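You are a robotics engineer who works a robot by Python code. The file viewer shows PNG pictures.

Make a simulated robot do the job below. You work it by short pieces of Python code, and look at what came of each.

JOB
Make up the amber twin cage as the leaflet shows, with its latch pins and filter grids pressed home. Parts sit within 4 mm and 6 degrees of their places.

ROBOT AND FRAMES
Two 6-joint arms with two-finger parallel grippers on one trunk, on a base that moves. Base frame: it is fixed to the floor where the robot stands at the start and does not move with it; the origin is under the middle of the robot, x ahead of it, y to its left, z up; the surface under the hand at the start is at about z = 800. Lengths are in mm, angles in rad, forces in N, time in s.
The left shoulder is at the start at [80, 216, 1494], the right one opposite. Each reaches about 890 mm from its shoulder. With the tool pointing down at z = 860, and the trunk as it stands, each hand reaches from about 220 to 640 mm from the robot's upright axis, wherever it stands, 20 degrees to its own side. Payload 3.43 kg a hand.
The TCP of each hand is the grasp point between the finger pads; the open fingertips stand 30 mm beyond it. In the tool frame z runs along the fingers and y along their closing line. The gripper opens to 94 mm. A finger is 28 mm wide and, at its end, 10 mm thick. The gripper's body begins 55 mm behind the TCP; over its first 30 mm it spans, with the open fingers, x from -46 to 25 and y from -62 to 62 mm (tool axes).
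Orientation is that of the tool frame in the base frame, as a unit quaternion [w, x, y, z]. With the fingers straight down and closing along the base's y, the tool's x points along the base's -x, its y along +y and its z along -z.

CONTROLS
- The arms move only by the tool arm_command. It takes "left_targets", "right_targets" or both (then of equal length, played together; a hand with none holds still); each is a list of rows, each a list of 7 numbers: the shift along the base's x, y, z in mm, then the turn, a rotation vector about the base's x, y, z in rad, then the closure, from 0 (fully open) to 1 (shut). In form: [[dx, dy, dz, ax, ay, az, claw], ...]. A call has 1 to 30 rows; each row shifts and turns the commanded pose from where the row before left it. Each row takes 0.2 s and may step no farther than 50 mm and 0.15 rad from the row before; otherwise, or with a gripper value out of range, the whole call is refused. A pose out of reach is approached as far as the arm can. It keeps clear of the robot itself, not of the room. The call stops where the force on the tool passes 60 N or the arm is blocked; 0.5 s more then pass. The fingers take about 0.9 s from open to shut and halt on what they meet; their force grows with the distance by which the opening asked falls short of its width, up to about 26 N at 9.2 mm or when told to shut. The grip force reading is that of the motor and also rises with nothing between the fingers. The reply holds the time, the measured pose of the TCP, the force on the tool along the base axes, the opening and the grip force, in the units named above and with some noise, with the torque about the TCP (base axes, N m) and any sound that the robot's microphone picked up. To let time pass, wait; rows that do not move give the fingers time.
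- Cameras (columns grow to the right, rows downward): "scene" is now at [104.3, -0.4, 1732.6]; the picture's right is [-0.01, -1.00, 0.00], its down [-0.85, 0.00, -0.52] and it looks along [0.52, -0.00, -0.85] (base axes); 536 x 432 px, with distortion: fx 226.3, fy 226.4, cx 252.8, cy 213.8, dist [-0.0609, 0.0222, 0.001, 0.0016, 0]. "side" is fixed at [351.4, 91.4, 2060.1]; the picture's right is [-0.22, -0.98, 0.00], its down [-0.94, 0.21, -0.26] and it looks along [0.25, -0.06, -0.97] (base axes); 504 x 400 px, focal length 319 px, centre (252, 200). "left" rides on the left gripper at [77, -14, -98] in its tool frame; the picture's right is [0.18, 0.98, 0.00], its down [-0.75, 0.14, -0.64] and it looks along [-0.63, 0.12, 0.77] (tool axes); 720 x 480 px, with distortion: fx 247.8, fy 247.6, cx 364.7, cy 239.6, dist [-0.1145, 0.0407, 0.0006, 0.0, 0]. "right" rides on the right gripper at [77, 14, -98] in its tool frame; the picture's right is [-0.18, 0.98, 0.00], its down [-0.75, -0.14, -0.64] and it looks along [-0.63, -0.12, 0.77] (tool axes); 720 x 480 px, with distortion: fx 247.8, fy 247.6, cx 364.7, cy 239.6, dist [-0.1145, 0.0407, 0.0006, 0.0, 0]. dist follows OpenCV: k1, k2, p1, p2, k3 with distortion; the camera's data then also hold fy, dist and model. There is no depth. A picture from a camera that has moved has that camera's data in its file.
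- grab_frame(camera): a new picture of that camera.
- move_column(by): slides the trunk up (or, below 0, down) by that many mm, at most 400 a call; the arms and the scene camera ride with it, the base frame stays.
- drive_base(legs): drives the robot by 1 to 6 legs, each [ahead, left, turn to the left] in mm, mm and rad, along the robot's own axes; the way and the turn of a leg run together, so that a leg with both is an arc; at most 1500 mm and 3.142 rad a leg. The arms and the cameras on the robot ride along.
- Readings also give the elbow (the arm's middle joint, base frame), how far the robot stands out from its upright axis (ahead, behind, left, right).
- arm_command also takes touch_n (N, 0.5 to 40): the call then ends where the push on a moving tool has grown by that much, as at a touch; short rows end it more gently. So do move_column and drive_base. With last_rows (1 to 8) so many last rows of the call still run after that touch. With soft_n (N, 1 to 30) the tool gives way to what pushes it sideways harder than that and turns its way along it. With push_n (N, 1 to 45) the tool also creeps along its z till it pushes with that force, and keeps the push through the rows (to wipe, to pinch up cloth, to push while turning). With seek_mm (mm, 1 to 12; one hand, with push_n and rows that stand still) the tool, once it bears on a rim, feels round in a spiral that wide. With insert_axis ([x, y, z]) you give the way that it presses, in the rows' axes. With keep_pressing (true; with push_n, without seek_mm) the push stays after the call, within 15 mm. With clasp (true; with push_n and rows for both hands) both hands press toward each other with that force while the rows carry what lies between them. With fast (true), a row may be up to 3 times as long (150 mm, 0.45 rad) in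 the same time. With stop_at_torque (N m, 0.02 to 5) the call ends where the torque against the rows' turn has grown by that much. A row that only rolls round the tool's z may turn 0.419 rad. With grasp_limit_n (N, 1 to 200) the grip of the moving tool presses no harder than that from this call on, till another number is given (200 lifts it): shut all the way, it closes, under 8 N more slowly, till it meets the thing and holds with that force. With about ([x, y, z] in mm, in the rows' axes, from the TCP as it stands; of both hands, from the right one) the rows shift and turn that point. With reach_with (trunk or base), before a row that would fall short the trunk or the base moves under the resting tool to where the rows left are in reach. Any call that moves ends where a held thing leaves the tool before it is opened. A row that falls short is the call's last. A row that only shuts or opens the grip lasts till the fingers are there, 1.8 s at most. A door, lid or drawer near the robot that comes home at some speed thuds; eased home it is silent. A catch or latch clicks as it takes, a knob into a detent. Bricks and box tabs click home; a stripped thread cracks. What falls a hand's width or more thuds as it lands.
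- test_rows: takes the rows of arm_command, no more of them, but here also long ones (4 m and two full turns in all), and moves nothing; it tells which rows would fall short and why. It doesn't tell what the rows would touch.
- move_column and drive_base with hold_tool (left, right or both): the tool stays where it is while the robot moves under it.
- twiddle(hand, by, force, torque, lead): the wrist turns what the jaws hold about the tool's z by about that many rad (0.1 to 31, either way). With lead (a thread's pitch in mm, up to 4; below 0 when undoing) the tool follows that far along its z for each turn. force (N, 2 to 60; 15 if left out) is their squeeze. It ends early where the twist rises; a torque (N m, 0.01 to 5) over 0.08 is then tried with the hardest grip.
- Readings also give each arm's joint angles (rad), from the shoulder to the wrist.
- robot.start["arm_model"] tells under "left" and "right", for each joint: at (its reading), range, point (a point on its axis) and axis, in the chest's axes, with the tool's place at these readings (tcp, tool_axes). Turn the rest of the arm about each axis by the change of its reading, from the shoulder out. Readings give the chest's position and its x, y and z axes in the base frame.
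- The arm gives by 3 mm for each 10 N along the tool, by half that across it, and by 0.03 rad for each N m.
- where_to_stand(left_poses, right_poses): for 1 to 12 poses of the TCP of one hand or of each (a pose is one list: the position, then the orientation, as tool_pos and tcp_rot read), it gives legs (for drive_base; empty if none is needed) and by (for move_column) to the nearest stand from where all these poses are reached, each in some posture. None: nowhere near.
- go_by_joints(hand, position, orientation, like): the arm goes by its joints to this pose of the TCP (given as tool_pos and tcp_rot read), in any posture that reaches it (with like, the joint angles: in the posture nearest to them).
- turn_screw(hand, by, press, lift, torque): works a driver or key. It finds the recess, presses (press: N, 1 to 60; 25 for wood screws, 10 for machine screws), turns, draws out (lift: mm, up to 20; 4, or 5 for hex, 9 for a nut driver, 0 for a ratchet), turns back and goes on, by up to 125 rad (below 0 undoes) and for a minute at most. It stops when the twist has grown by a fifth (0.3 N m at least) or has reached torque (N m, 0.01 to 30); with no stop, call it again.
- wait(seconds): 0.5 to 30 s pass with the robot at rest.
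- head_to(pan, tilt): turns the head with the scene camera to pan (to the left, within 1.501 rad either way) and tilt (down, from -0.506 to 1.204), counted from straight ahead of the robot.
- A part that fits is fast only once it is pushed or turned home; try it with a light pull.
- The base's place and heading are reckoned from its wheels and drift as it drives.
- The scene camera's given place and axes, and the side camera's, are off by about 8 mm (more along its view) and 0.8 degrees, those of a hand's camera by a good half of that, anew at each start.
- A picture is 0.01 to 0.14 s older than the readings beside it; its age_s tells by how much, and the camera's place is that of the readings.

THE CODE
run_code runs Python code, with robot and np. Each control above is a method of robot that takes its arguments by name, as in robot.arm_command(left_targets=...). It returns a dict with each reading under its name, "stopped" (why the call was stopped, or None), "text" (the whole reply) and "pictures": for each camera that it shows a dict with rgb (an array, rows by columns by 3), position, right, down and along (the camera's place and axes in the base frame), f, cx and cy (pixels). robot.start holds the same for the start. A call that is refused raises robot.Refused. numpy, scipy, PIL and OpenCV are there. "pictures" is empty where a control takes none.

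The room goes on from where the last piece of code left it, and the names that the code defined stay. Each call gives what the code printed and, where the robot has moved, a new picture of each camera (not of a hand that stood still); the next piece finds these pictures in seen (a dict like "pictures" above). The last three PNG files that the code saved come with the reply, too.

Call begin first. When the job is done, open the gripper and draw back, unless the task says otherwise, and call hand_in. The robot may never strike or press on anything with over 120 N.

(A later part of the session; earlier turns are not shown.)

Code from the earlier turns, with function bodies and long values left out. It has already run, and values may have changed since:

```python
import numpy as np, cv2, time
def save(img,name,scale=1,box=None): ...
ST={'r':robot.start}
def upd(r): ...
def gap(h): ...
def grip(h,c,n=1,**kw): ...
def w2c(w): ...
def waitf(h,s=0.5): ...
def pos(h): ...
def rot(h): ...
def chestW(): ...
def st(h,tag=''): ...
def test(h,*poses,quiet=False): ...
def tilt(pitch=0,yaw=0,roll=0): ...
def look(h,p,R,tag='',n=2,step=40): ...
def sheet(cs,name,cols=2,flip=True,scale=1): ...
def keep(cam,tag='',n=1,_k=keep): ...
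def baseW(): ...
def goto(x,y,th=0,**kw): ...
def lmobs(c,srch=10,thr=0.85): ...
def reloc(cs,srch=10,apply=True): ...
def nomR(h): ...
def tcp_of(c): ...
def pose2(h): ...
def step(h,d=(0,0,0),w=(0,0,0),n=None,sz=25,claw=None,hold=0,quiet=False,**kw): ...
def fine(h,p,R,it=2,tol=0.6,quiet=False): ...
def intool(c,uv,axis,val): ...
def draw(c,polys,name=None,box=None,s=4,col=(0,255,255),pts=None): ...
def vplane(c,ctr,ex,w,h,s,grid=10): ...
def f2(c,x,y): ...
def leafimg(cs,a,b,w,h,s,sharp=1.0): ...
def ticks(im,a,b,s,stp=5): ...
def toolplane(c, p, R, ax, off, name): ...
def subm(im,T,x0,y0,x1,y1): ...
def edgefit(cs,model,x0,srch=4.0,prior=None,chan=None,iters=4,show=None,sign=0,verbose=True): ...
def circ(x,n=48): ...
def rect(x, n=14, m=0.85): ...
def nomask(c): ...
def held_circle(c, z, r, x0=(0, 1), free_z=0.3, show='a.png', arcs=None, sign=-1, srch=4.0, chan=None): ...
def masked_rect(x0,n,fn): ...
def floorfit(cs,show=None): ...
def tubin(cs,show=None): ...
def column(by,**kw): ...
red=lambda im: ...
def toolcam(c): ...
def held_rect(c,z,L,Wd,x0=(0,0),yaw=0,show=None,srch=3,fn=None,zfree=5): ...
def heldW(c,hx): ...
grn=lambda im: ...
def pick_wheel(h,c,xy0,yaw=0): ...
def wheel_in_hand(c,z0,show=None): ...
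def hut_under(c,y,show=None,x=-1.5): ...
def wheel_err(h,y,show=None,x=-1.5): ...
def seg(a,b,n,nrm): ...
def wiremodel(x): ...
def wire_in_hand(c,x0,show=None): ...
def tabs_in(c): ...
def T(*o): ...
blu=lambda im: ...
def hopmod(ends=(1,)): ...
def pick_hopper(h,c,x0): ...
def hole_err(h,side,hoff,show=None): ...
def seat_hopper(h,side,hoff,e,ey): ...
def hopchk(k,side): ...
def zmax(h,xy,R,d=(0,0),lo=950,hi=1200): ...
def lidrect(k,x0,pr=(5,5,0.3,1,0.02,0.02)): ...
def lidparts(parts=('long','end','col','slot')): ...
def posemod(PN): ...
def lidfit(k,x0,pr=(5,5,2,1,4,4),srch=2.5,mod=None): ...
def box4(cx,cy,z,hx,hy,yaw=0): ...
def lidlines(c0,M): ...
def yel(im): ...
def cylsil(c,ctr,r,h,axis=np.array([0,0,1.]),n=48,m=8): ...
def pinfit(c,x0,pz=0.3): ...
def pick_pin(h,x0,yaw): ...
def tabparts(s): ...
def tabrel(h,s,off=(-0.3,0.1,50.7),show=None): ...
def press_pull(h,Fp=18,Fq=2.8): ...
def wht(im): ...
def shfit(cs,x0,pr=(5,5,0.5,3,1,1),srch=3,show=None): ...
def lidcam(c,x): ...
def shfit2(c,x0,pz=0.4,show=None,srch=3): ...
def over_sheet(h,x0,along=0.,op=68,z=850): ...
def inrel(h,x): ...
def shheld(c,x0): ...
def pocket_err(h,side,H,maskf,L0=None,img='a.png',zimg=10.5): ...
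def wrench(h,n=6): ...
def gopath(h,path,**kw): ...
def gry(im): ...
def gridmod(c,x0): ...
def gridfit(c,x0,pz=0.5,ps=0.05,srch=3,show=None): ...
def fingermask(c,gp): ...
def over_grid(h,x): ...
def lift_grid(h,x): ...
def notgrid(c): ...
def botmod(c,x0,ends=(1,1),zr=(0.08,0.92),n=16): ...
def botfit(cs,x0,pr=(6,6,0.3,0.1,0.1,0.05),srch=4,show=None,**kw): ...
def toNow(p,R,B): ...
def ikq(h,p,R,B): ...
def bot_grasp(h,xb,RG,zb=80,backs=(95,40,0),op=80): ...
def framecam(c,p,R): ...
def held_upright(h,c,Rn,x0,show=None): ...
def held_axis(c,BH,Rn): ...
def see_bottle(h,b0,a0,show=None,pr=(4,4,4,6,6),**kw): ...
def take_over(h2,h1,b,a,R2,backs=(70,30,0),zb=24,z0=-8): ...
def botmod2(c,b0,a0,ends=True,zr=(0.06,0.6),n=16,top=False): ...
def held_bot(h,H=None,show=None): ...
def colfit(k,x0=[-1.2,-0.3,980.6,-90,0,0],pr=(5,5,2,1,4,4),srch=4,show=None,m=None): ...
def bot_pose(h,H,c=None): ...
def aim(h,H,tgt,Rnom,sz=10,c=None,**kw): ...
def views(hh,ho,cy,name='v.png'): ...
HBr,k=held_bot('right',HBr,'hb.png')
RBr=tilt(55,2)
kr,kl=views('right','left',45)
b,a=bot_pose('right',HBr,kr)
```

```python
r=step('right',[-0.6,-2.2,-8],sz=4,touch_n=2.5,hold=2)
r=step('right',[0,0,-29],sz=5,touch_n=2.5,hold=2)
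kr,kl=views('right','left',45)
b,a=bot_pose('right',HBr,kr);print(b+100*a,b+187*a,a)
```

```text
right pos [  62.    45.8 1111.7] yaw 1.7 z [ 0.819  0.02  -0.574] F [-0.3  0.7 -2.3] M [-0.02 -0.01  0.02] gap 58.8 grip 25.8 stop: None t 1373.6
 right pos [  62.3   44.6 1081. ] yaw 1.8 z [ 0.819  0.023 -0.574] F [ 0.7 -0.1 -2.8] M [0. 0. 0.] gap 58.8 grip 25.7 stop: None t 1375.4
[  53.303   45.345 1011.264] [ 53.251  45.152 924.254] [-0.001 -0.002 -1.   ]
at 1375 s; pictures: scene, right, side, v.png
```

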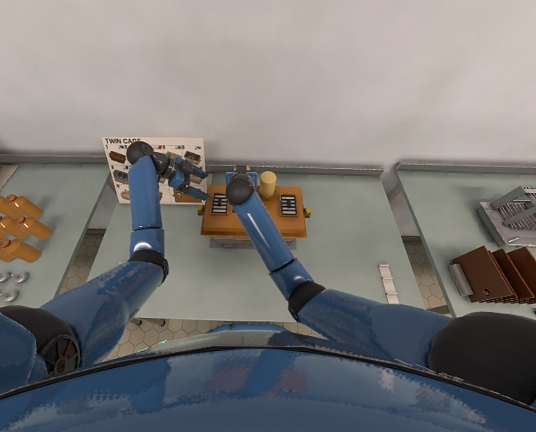

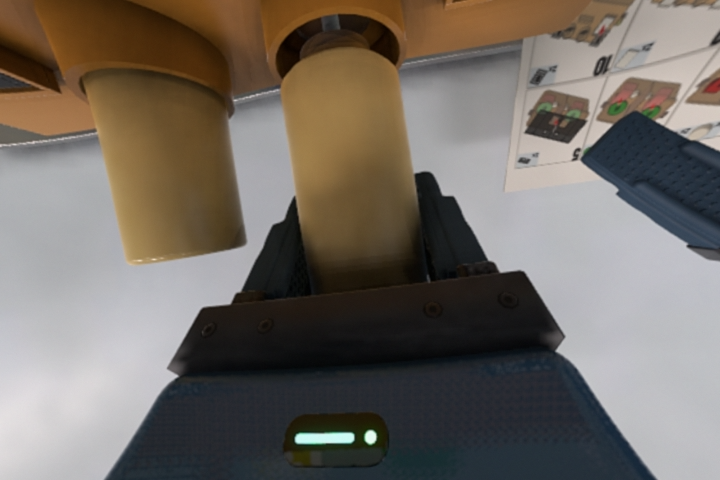

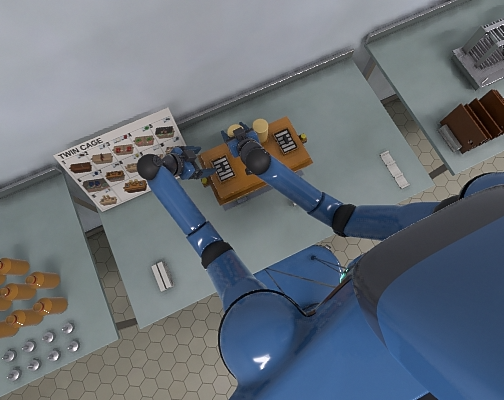

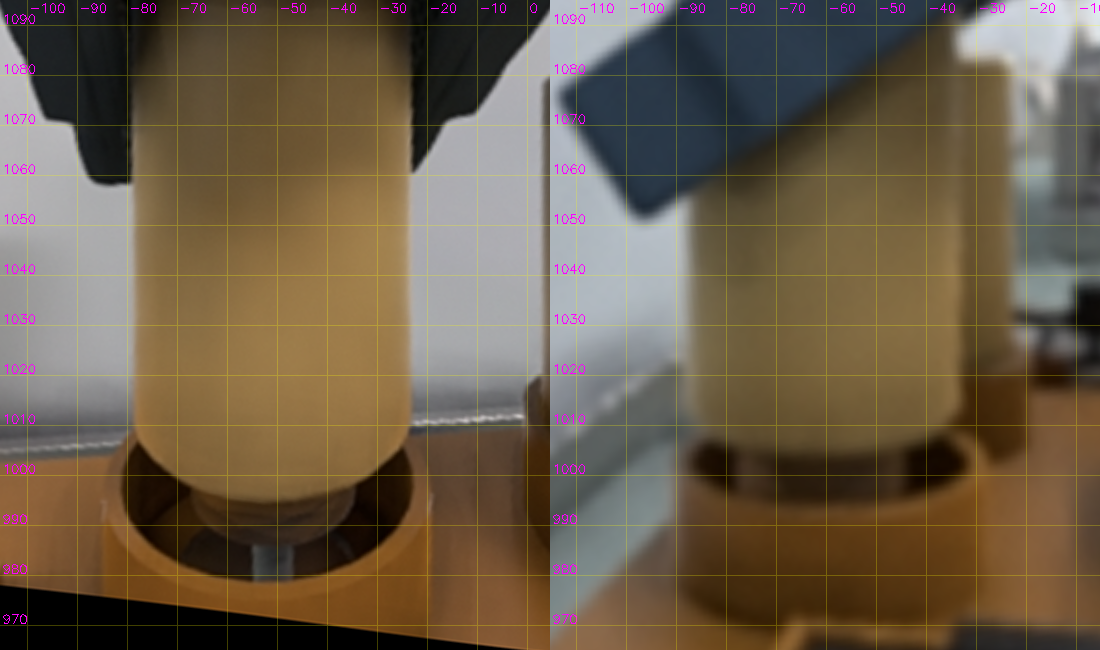

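```python
r=step('right',[-1.1,0.9,-5],sz=2.5,touch_n=3,hold=2)
r=step('right',[0,0,-14],sz=2,touch_n=3,hold=2)
kr,kl=views('right','left',45)
b,a=bot_pose('right',HBr,kr);print(b+100*a,b+187*a,a)
```

```text
right pos [  62.    45.8 1078.1] yaw 1.7 z [ 0.819  0.02  -0.574] F [-0.4 -0.8 -2.1] M [-0.01 -0.03  0.01] gap 58.8 grip 25.7 stop: None t 1376.6
 right pos [  60.1   44.7 1064. ] yaw 1.7 z [ 0.819  0.02  -0.574] F [-0.4  0.5 -1.8] M [-0.   -0.02 -0.03] gap 58.8 grip 25.3 stop: None t 1378.6
[ 50.75   46.543 993.237] [ 50.753  46.34  906.227] [ 0.    -0.002 -1.   ]
at 1379 s; pictures: scene, right, side, v.png
```

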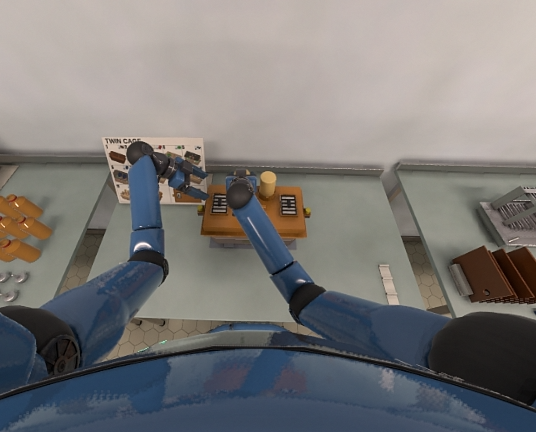

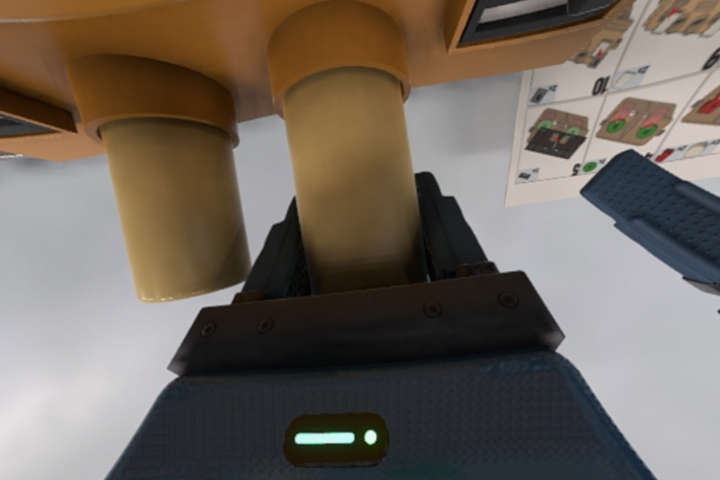

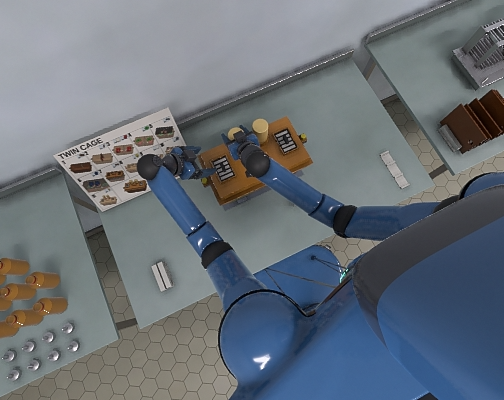

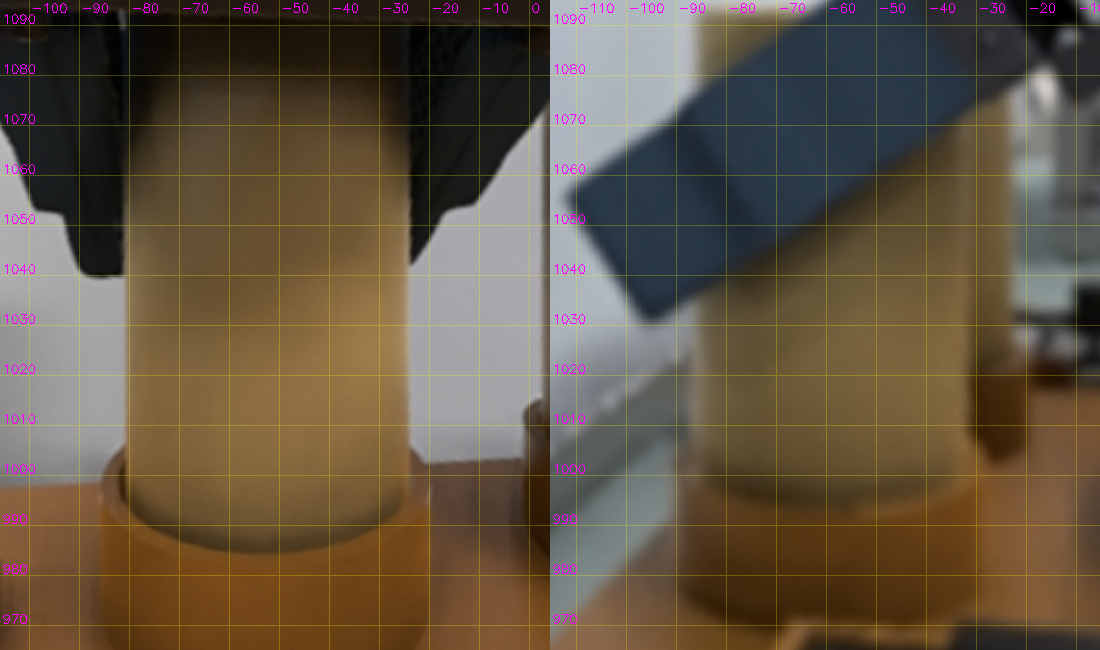

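```python
r=step('right',[0,0.3,-8],sz=2,touch_n=3.5,hold=1)
if not r['stopped']: r=step('right',[0,0,-10],sz=1,touch_n=4,hold=2)
waitf('right',0.6);print(ST['r']['right_mean force'])
kr,kl=views('right','left',45)
b,a=bot_pose('right',HBr,kr);print(b+100*a,b+187*a,a)
```

```text
right pos [  60.5   46.8 1056.2] yaw 1.7 z [ 0.819  0.02  -0.574] F [ 0.6 -0.2 -2.2] M [ 0.03 -0.05 -0.02] gap 58.8 grip 25.9 stop: None t 1380.0
 right pos [  60.6   47.  1052.9] yaw 1.7 z [ 0.818  0.021 -0.575] F [-0.3 -1.4 -2.1] M [-0.    0.02 -0.01] gap 58.8 grip 25.3 stop: stopped in row 7 (right hand): the force on the tool changed by as much as was asked; the commanded pose now lies on the row's line, as far along as the tool got t 1382.0
   >> stopped in row 7 (right hand): the force on the tool changed by as much as was asked; the commanded pose now lies on the row's line, as far along as the tool got
wait right pos [  60.6   47.  1052.9] yaw 1.8 z [ 0.818  0.022 -0.575] F [ 0.4 -0.2 -1.7] M [ 0.03 -0.01 -0.03] gap 58.8 grip 26.1 stop: None t 1382.6
[0.33, 0.32, -1.37]
[ 51.495  47.832 981.89 ] [ 51.391  47.673 894.88 ] [-0.001 -0.002 -1.   ]
at 1383 s; pictures: scene, right, side, v.png
```

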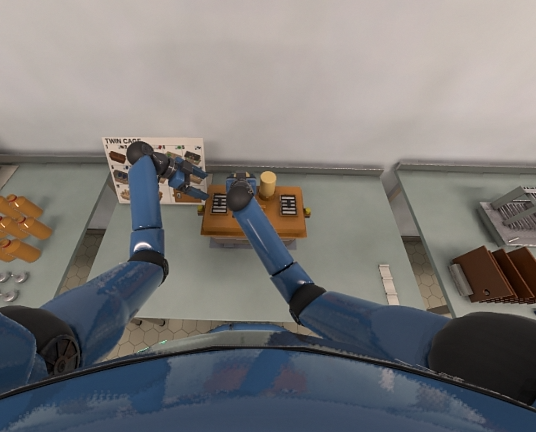

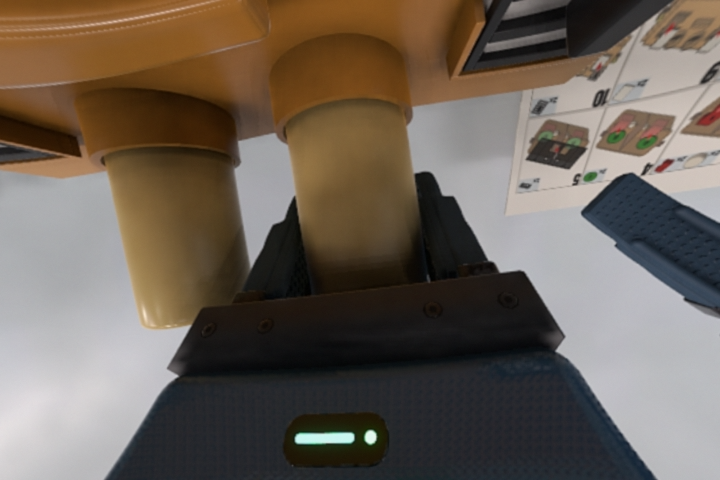

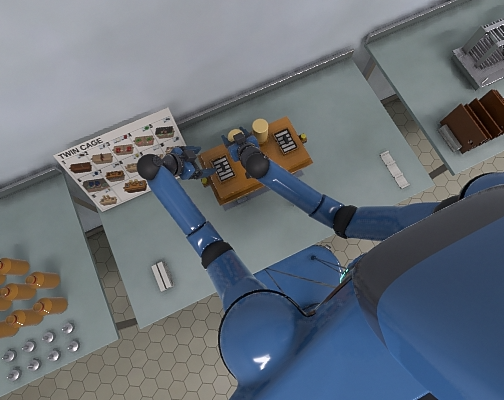

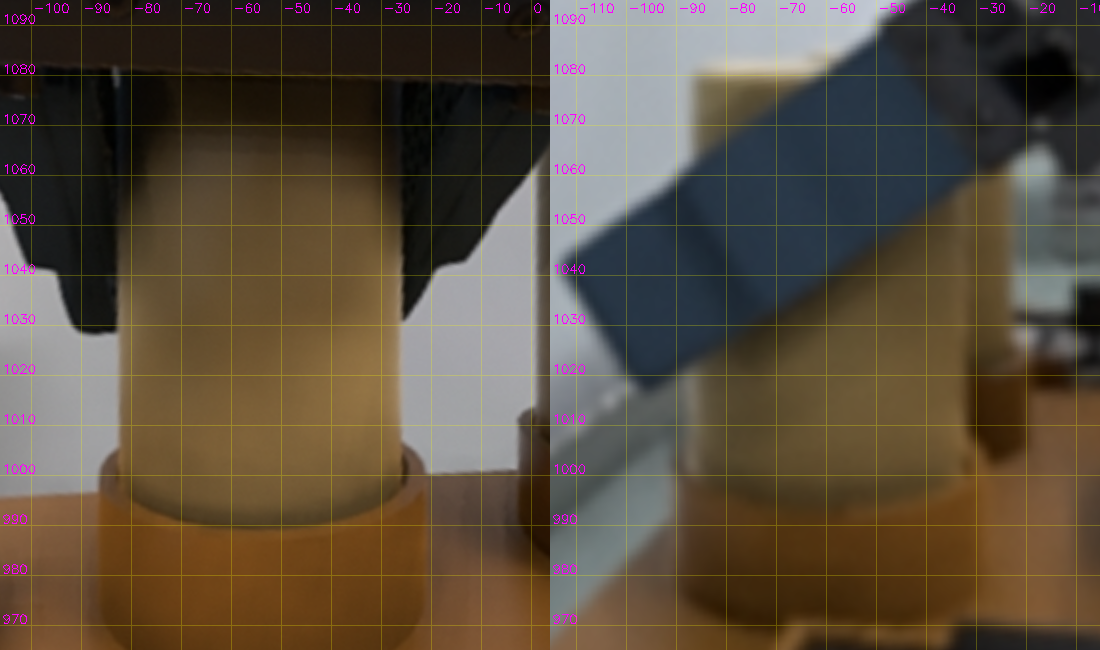

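```python
grip('right',w2c(69),n=3)
upd(robot.wait(seconds=0.6));st('right')
z=rot('right')[:,2]
r=step('right',-z*45,sz=6,touch_n=3)
if not r['stopped']: r=step('right',-z*60,sz=15,touch_n=5,hold=1)
kr,kl=views('right','left',45)
```

```text
grip right pos [  60.7   47.  1052.5] yaw 1.8 z [ 0.818  0.022 -0.575] F [-0.1  1.5  0.2] M [-0.04 -0.01 -0.01] gap 69.2 grip 0.0 stop: None t 1383.7
 right pos [  60.7   47.  1052.5] yaw 1.8 z [ 0.818  0.022 -0.575] F [-0.2 -0.3 -0.2] M [0.01 0.01 0.02] gap 69.2 grip 0.0 stop: None t 1384.3
 right pos [  23.7   44.9 1077. ] yaw 1.8 z [ 0.818  0.023 -0.575] F [ 1.1 -0.1  0.1] M [-0.01  0.   -0.01] gap 69.2 grip 0.0 stop: None t 1386.7
 right pos [ -24.7   43.5 1110.7] yaw 1.7 z [ 0.819  0.02  -0.574] F [-0.   0.4  0.5] M [-0.    0.02 -0.04] gap 69.2 grip 0.0 stop: None t 1390.1
at 1390 s; pictures: scene, right, side, v.png
```

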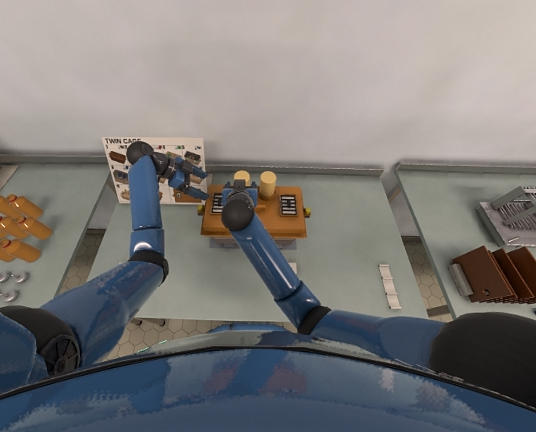

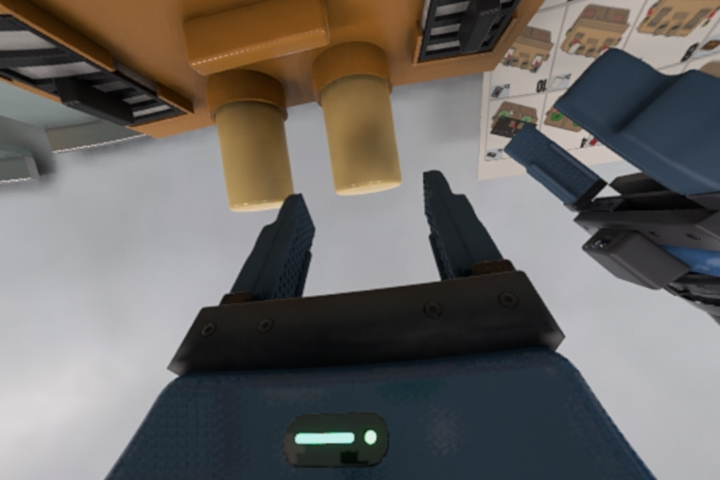

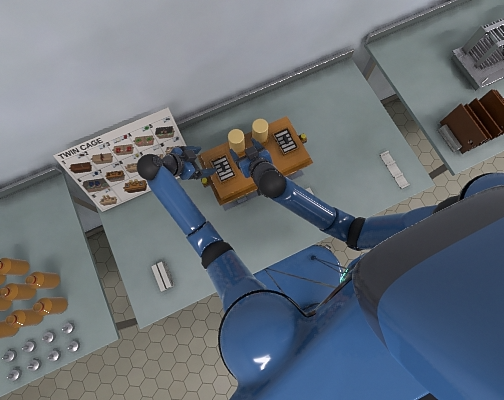

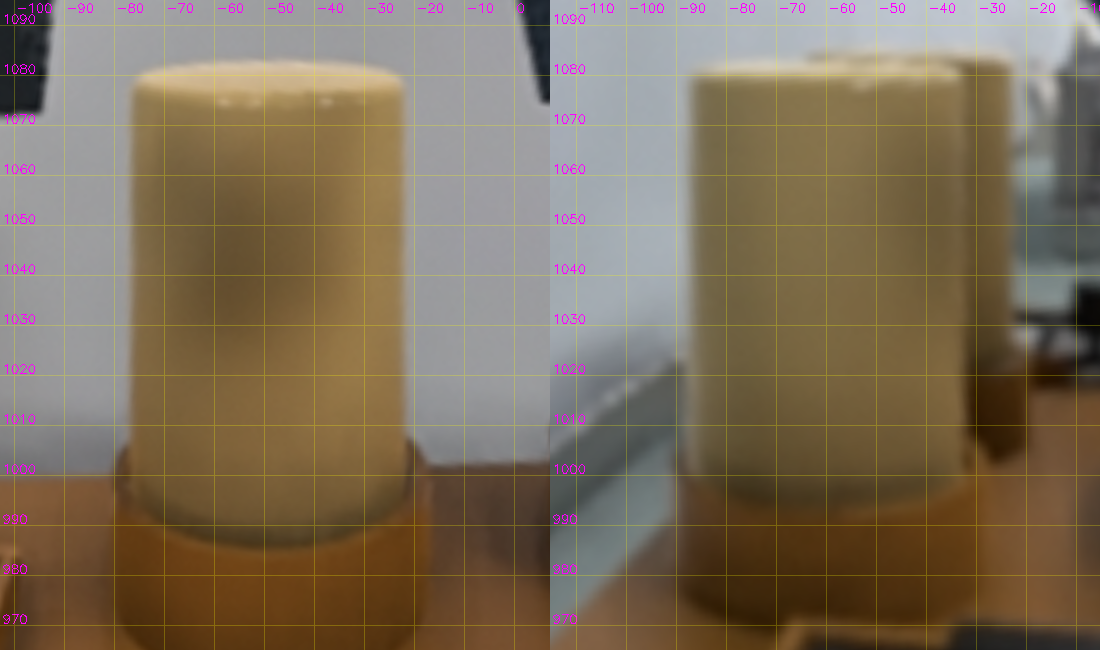

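```python
print(gopath('left',[(np.array([-20,270,1130.]),tilt(45,-65)),(np.array([-110,330,1130.]),tilt(35,-20))],step=30))
print(gopath('right',[(np.array([-90,20,1190.]),tilt(45,2))],step=30))
grip('right',0.0);grip('left',0.0)
k1=look('right',np.array([-40,-10,1190.]),tilt(5,0),'final',3)
k2=look('left',np.array([-20,400,1020.]),tilt(35,0),'leaflet',3)
sheet([k for k in (k1,k2) if k is not None],'s.png',cols=1,scale=1.6)
```

```text
left 4 rows: every row is in reach
 left pos [-108.6  328.6 1130.5] yaw -19.9 z [ 0.544 -0.196 -0.816] F [ 0.  -0.3  0.3] M [-0.02  0.04  0.  ] gap 83.9 grip 0.0 stop: None t 1393.5
True
right 1 rows: every row is in reach
 right pos [ -90.5   20.6 1191.1] yaw 2.0 z [ 0.71   0.024 -0.704] F [-0.7  0.3  0.9] M [-0.02 -0.01 -0.03] gap 69.2 grip 0.1 stop: None t 1394.8
True
grip right pos [ -90.2   20.6 1190.8] yaw 2.0 z [ 0.71   0.024 -0.704] F [ 0.6 -0.5  0.1] M [0.01 0.01 0.02] gap 94.0 grip 0.0 stop: None t 1395.7
grip left pos [-108.2  329.4 1131.7] yaw -20.1 z [ 0.543 -0.197 -0.816] F [ 0.6 -0.2 -0.5] M [0.03 0.   0.  ] gap 94.1 grip 0.1 stop: None t 1396.5
skip [ -40.  -10. 1190.]
at 1398 s; pictures: scene, right, left, side, s.png
```

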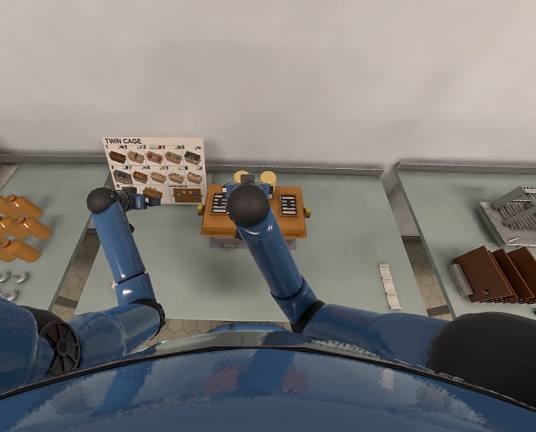

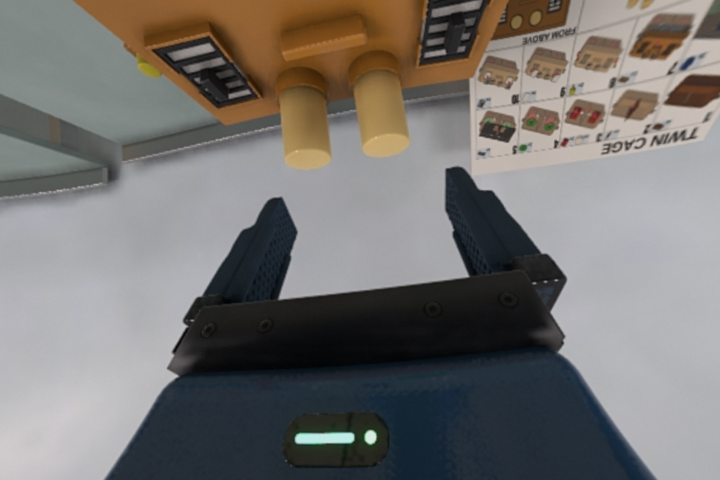

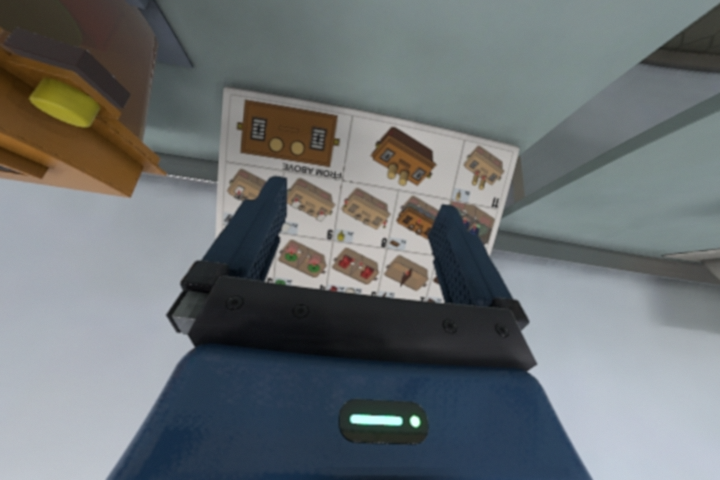

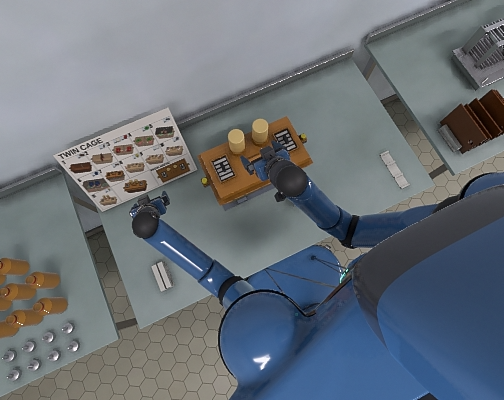

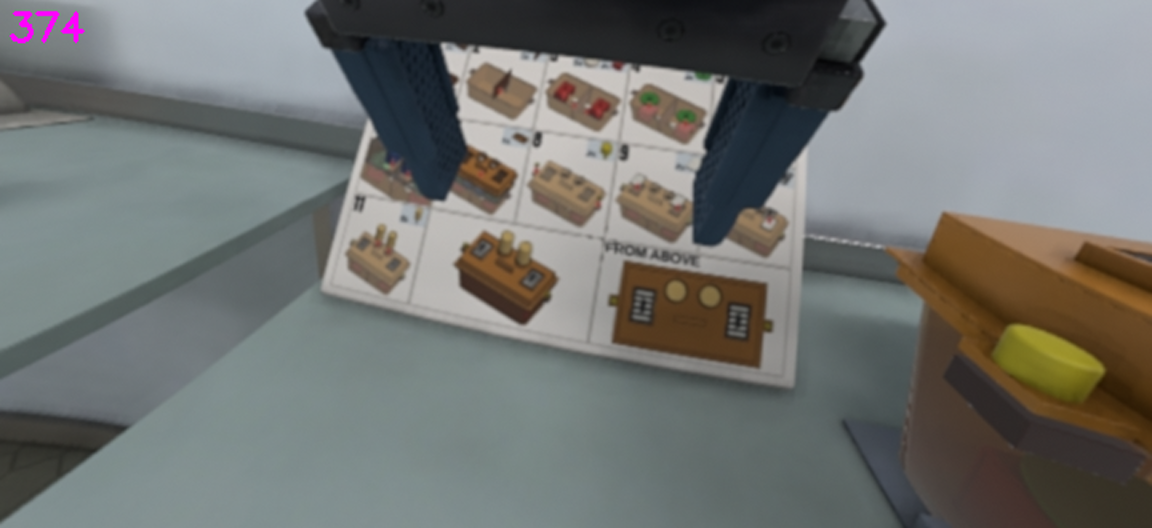

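```python
print(gopath('left',[(np.array([-70,380,1100.]),tilt(35,-10))],step=30))
print(gopath('right',[(np.array([-100,-120,1170.]),tilt(40,5))],step=30))
goto(-700,0,0.0)
column(-80,touch_n=20)
ks=[]
for p,R in [((-230,-20,1090),tilt(10,5)),((-230,-20,940),tilt(38,5))]:
    k=look('right',np.array(p,float),R,'final',3,step=30)
    if k is not None: ks.append(k)
sheet(ks,'s.png',cols=1,scale=1.6)
```

```text
left 1 rows: every row is in reach
 left pos [ -68.1  380.6 1097.3] yaw -9.8 z [ 0.566 -0.096 -0.819] F [-0.7 -0.4  0. ] M [ 0.01 -0.    0.  ] gap 94.1 grip 0.2 stop: None t 1399.8
True
right 1 rows: every row is in reach
 right pos [ -98.6 -119.2 1170.1] yaw 5.1 z [ 0.64   0.06  -0.766] F [-0.2 -0.   0.5] M [ 0.02  0.03 -0.01] gap 94.0 grip 0.1 stop: None t 1401.4
True
drive stop: None [-695.78    -0.506    0.002]
column -80 None chest z 1371.7 L [-199.  375. 1017.] R [-232. -124. 1089.]
skip [-230.  -20. 1090.]
at 1411 s; pictures: scene, right, left, side, s.png
```

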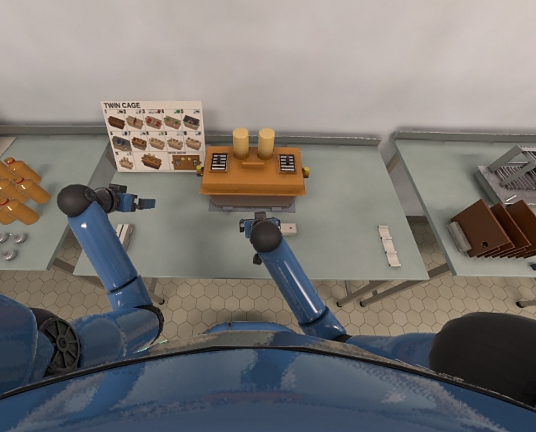

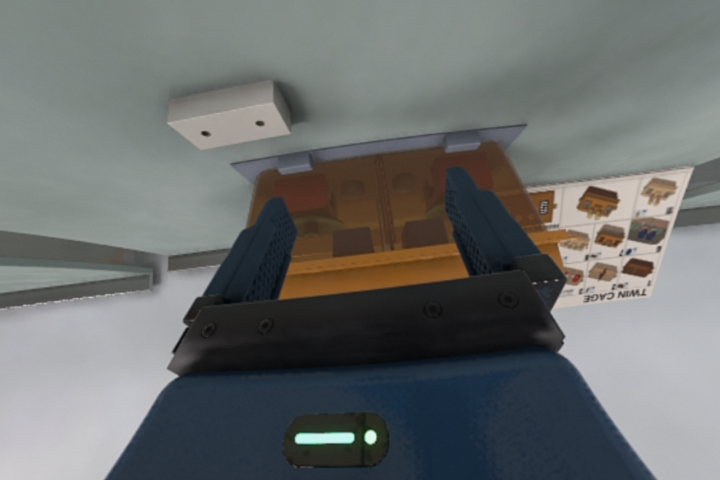

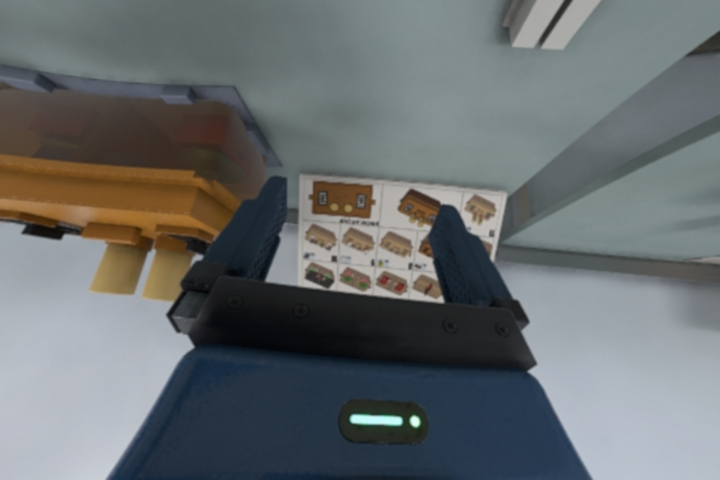

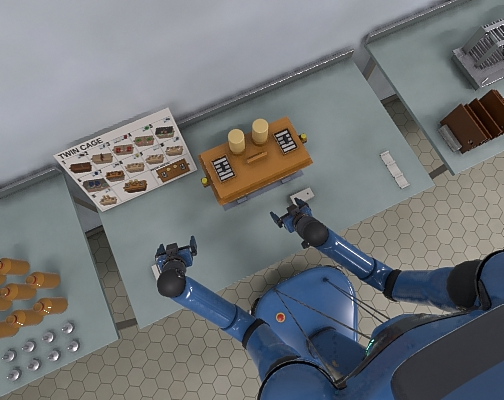

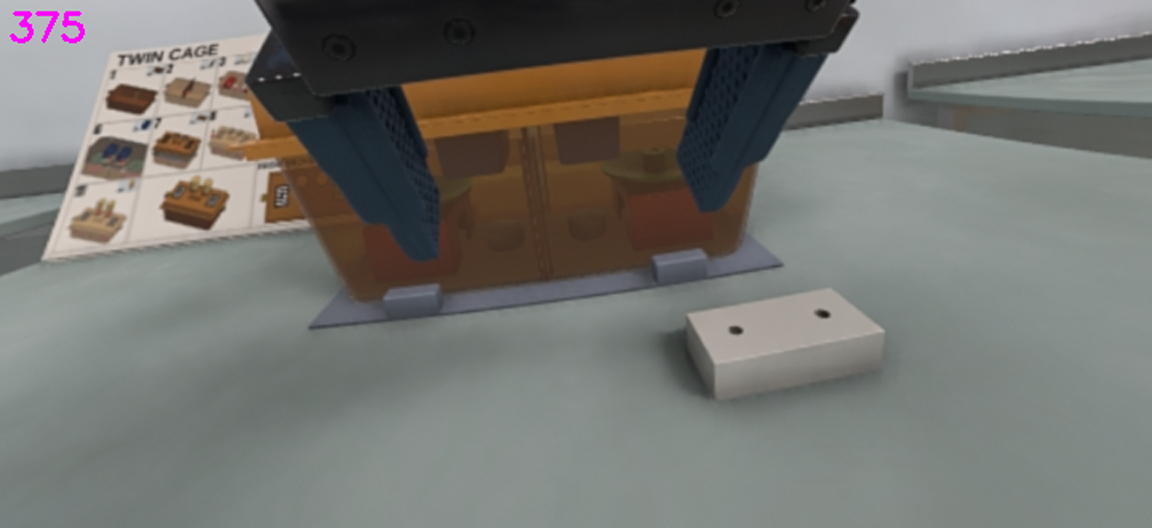

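```python
print(gopath('right',[(np.array([-230,-30,1060.]),tilt(35,5))],step=30))
k=look('right',np.array([-170,-20,1130.]),tilt(38,5),'final',3,step=30)
if k is not None:
    x,C=colfit(k,m=fingermask(k,gap('right')),srch=6)
    for cc in C:
        b0=np.array([cc[0],cc[1],cc[2]+78.2]);a0=np.array([0,0,-1.])
        mod,ax=botmod2(k,b0,a0,ends=False,zr=(0.05,0.55),n=20)
        xx=edgefit([fingermask(k,gap('right'))],mod,[*b0,0,0],prior=[2,3,0.01,30,30],srch=3,chan=yel,sign=-1);print('  bottle off collar',(xx[:3]-b0).round(1),'lean deg',np.degrees(np.arccos(-ax(xx)[2])).round(2))
    sheet([k],'s.png',cols=1,scale=1.8)
print(gopath('right',[(np.array([-240,-300,1100.]),tilt(35,5))],step=30))
print(gopath('left',[(np.array([-240,340,1100.]),tilt(35,-5))],step=30))
upd(robot.wait(seconds=2))
ks=keep('side','final',3);save(ks['rgb'],'side.png',scale=5,box=(180,95,340,225))
```

```text
right 1 rows: every row is in reach
 right pos [-231.1  -28.5 1059.9] yaw 5.4 z [ 0.568  0.053 -0.821] F [ 0.3 -0.5  0. ] M [ 0.02 -0.04  0.  ] gap 94.0 grip 0.0 stop: None t 1412.7
True
   !! off target by [ 3.982 -1.782 -1.   ]
fit [ -1.26  -0.25 980.81 -90.3   -5.06   1.31] n 160 med 0.32 inl 0.77
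 collars R [  50.81  -45.55 1002.29] L [  51.28   44.45 1002.4 ]
fit [  56.35  -46.12 1080.49    5.02   -2.3 ] n 40 med 0.14 inl 1.0
  bottle off collar [ 5.5 -0.6  0. ] lean deg 0.32
fit [  57.33   46.16 1080.6     3.97   -2.91] n 40 med 0.11 inl 1.0
  bottle off collar [6.  1.7 0. ] lean deg 0.28
right 2 rows: every row is in reach
 right pos [-240.8 -298.9 1100. ] yaw 4.6 z [ 0.579  0.05  -0.814] F [ 0.2  0.5 -0.3] M [-0.02 -0.   -0.02] gap 94.0 grip 0.0 stop: None t 1417.0
True
left 1 rows: every row is in reach
 left pos [-239.8  341.3 1099.7] yaw -5.1 z [ 0.578 -0.051 -0.814] F [ 0.4 -0.5  0.8] M [ 0.03 -0.01 -0.01] gap 94.1 grip 0.1 stop: None t 1418.8
True
at 1421 s; pictures: scene, right, left, side, s.png, side.png
```

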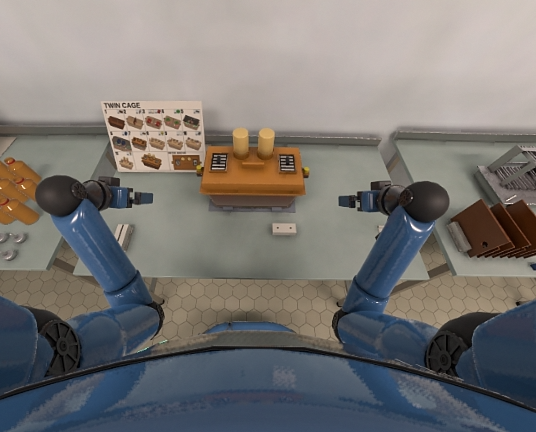

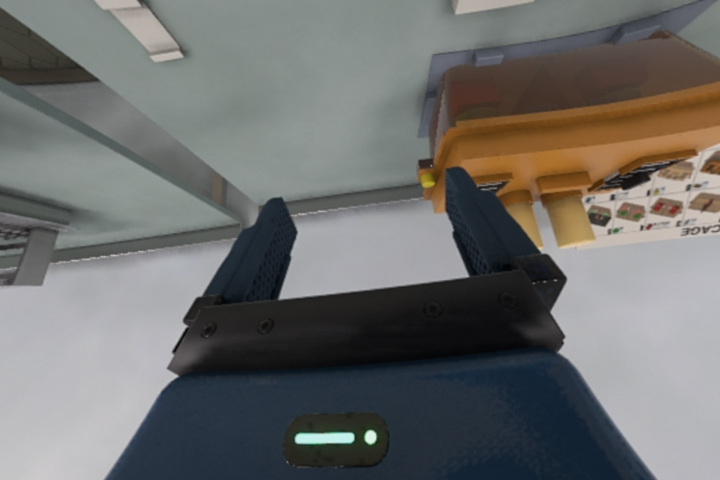

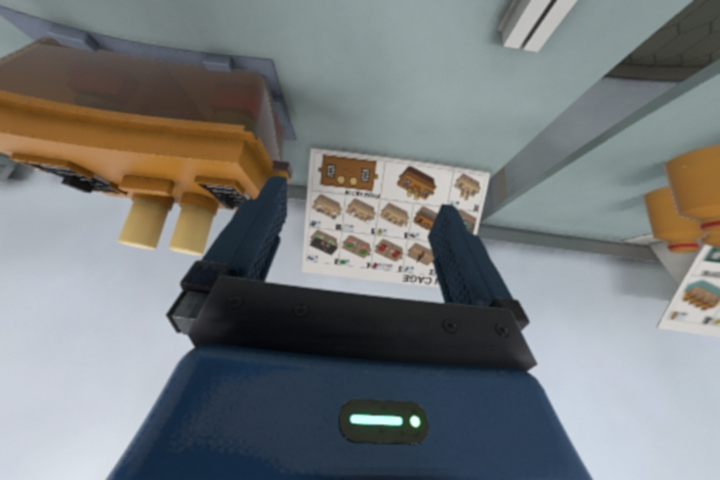

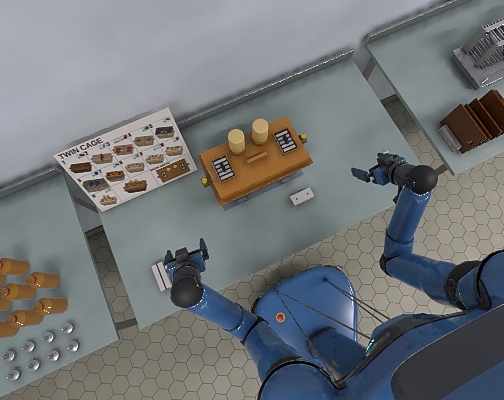

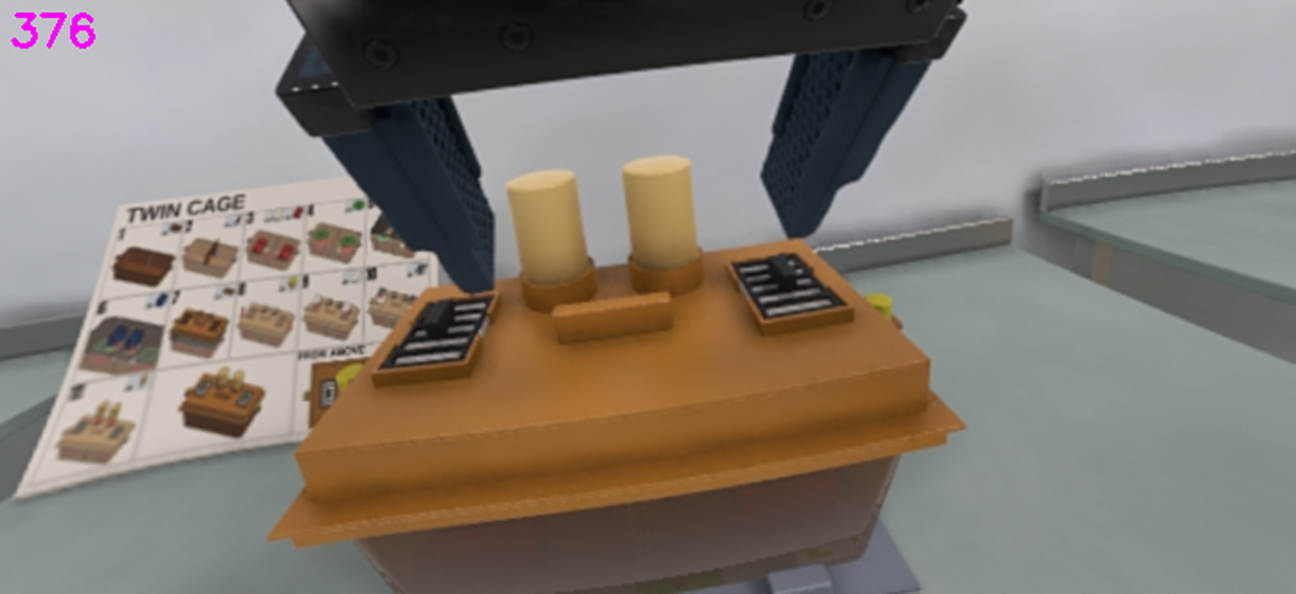

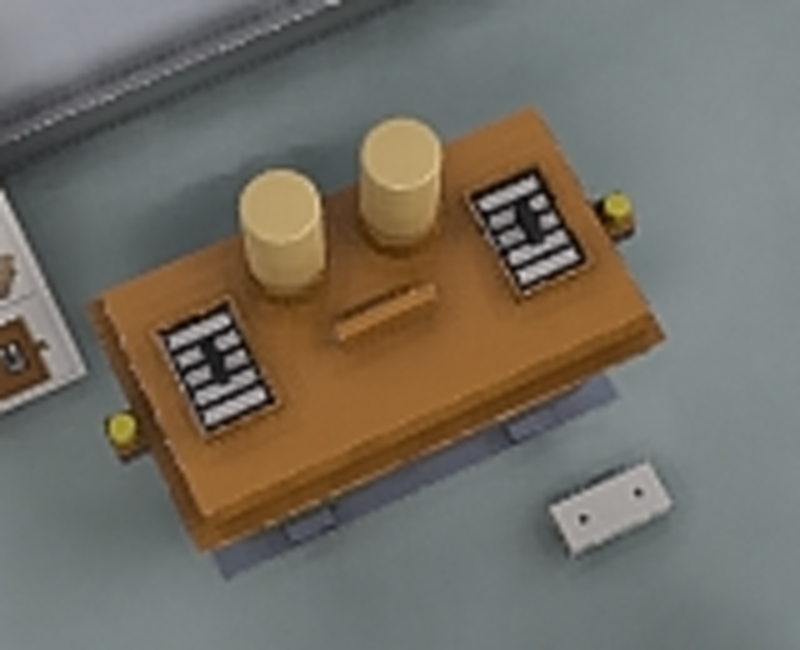

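Request:
hand_in()

```text
Handed in.
```

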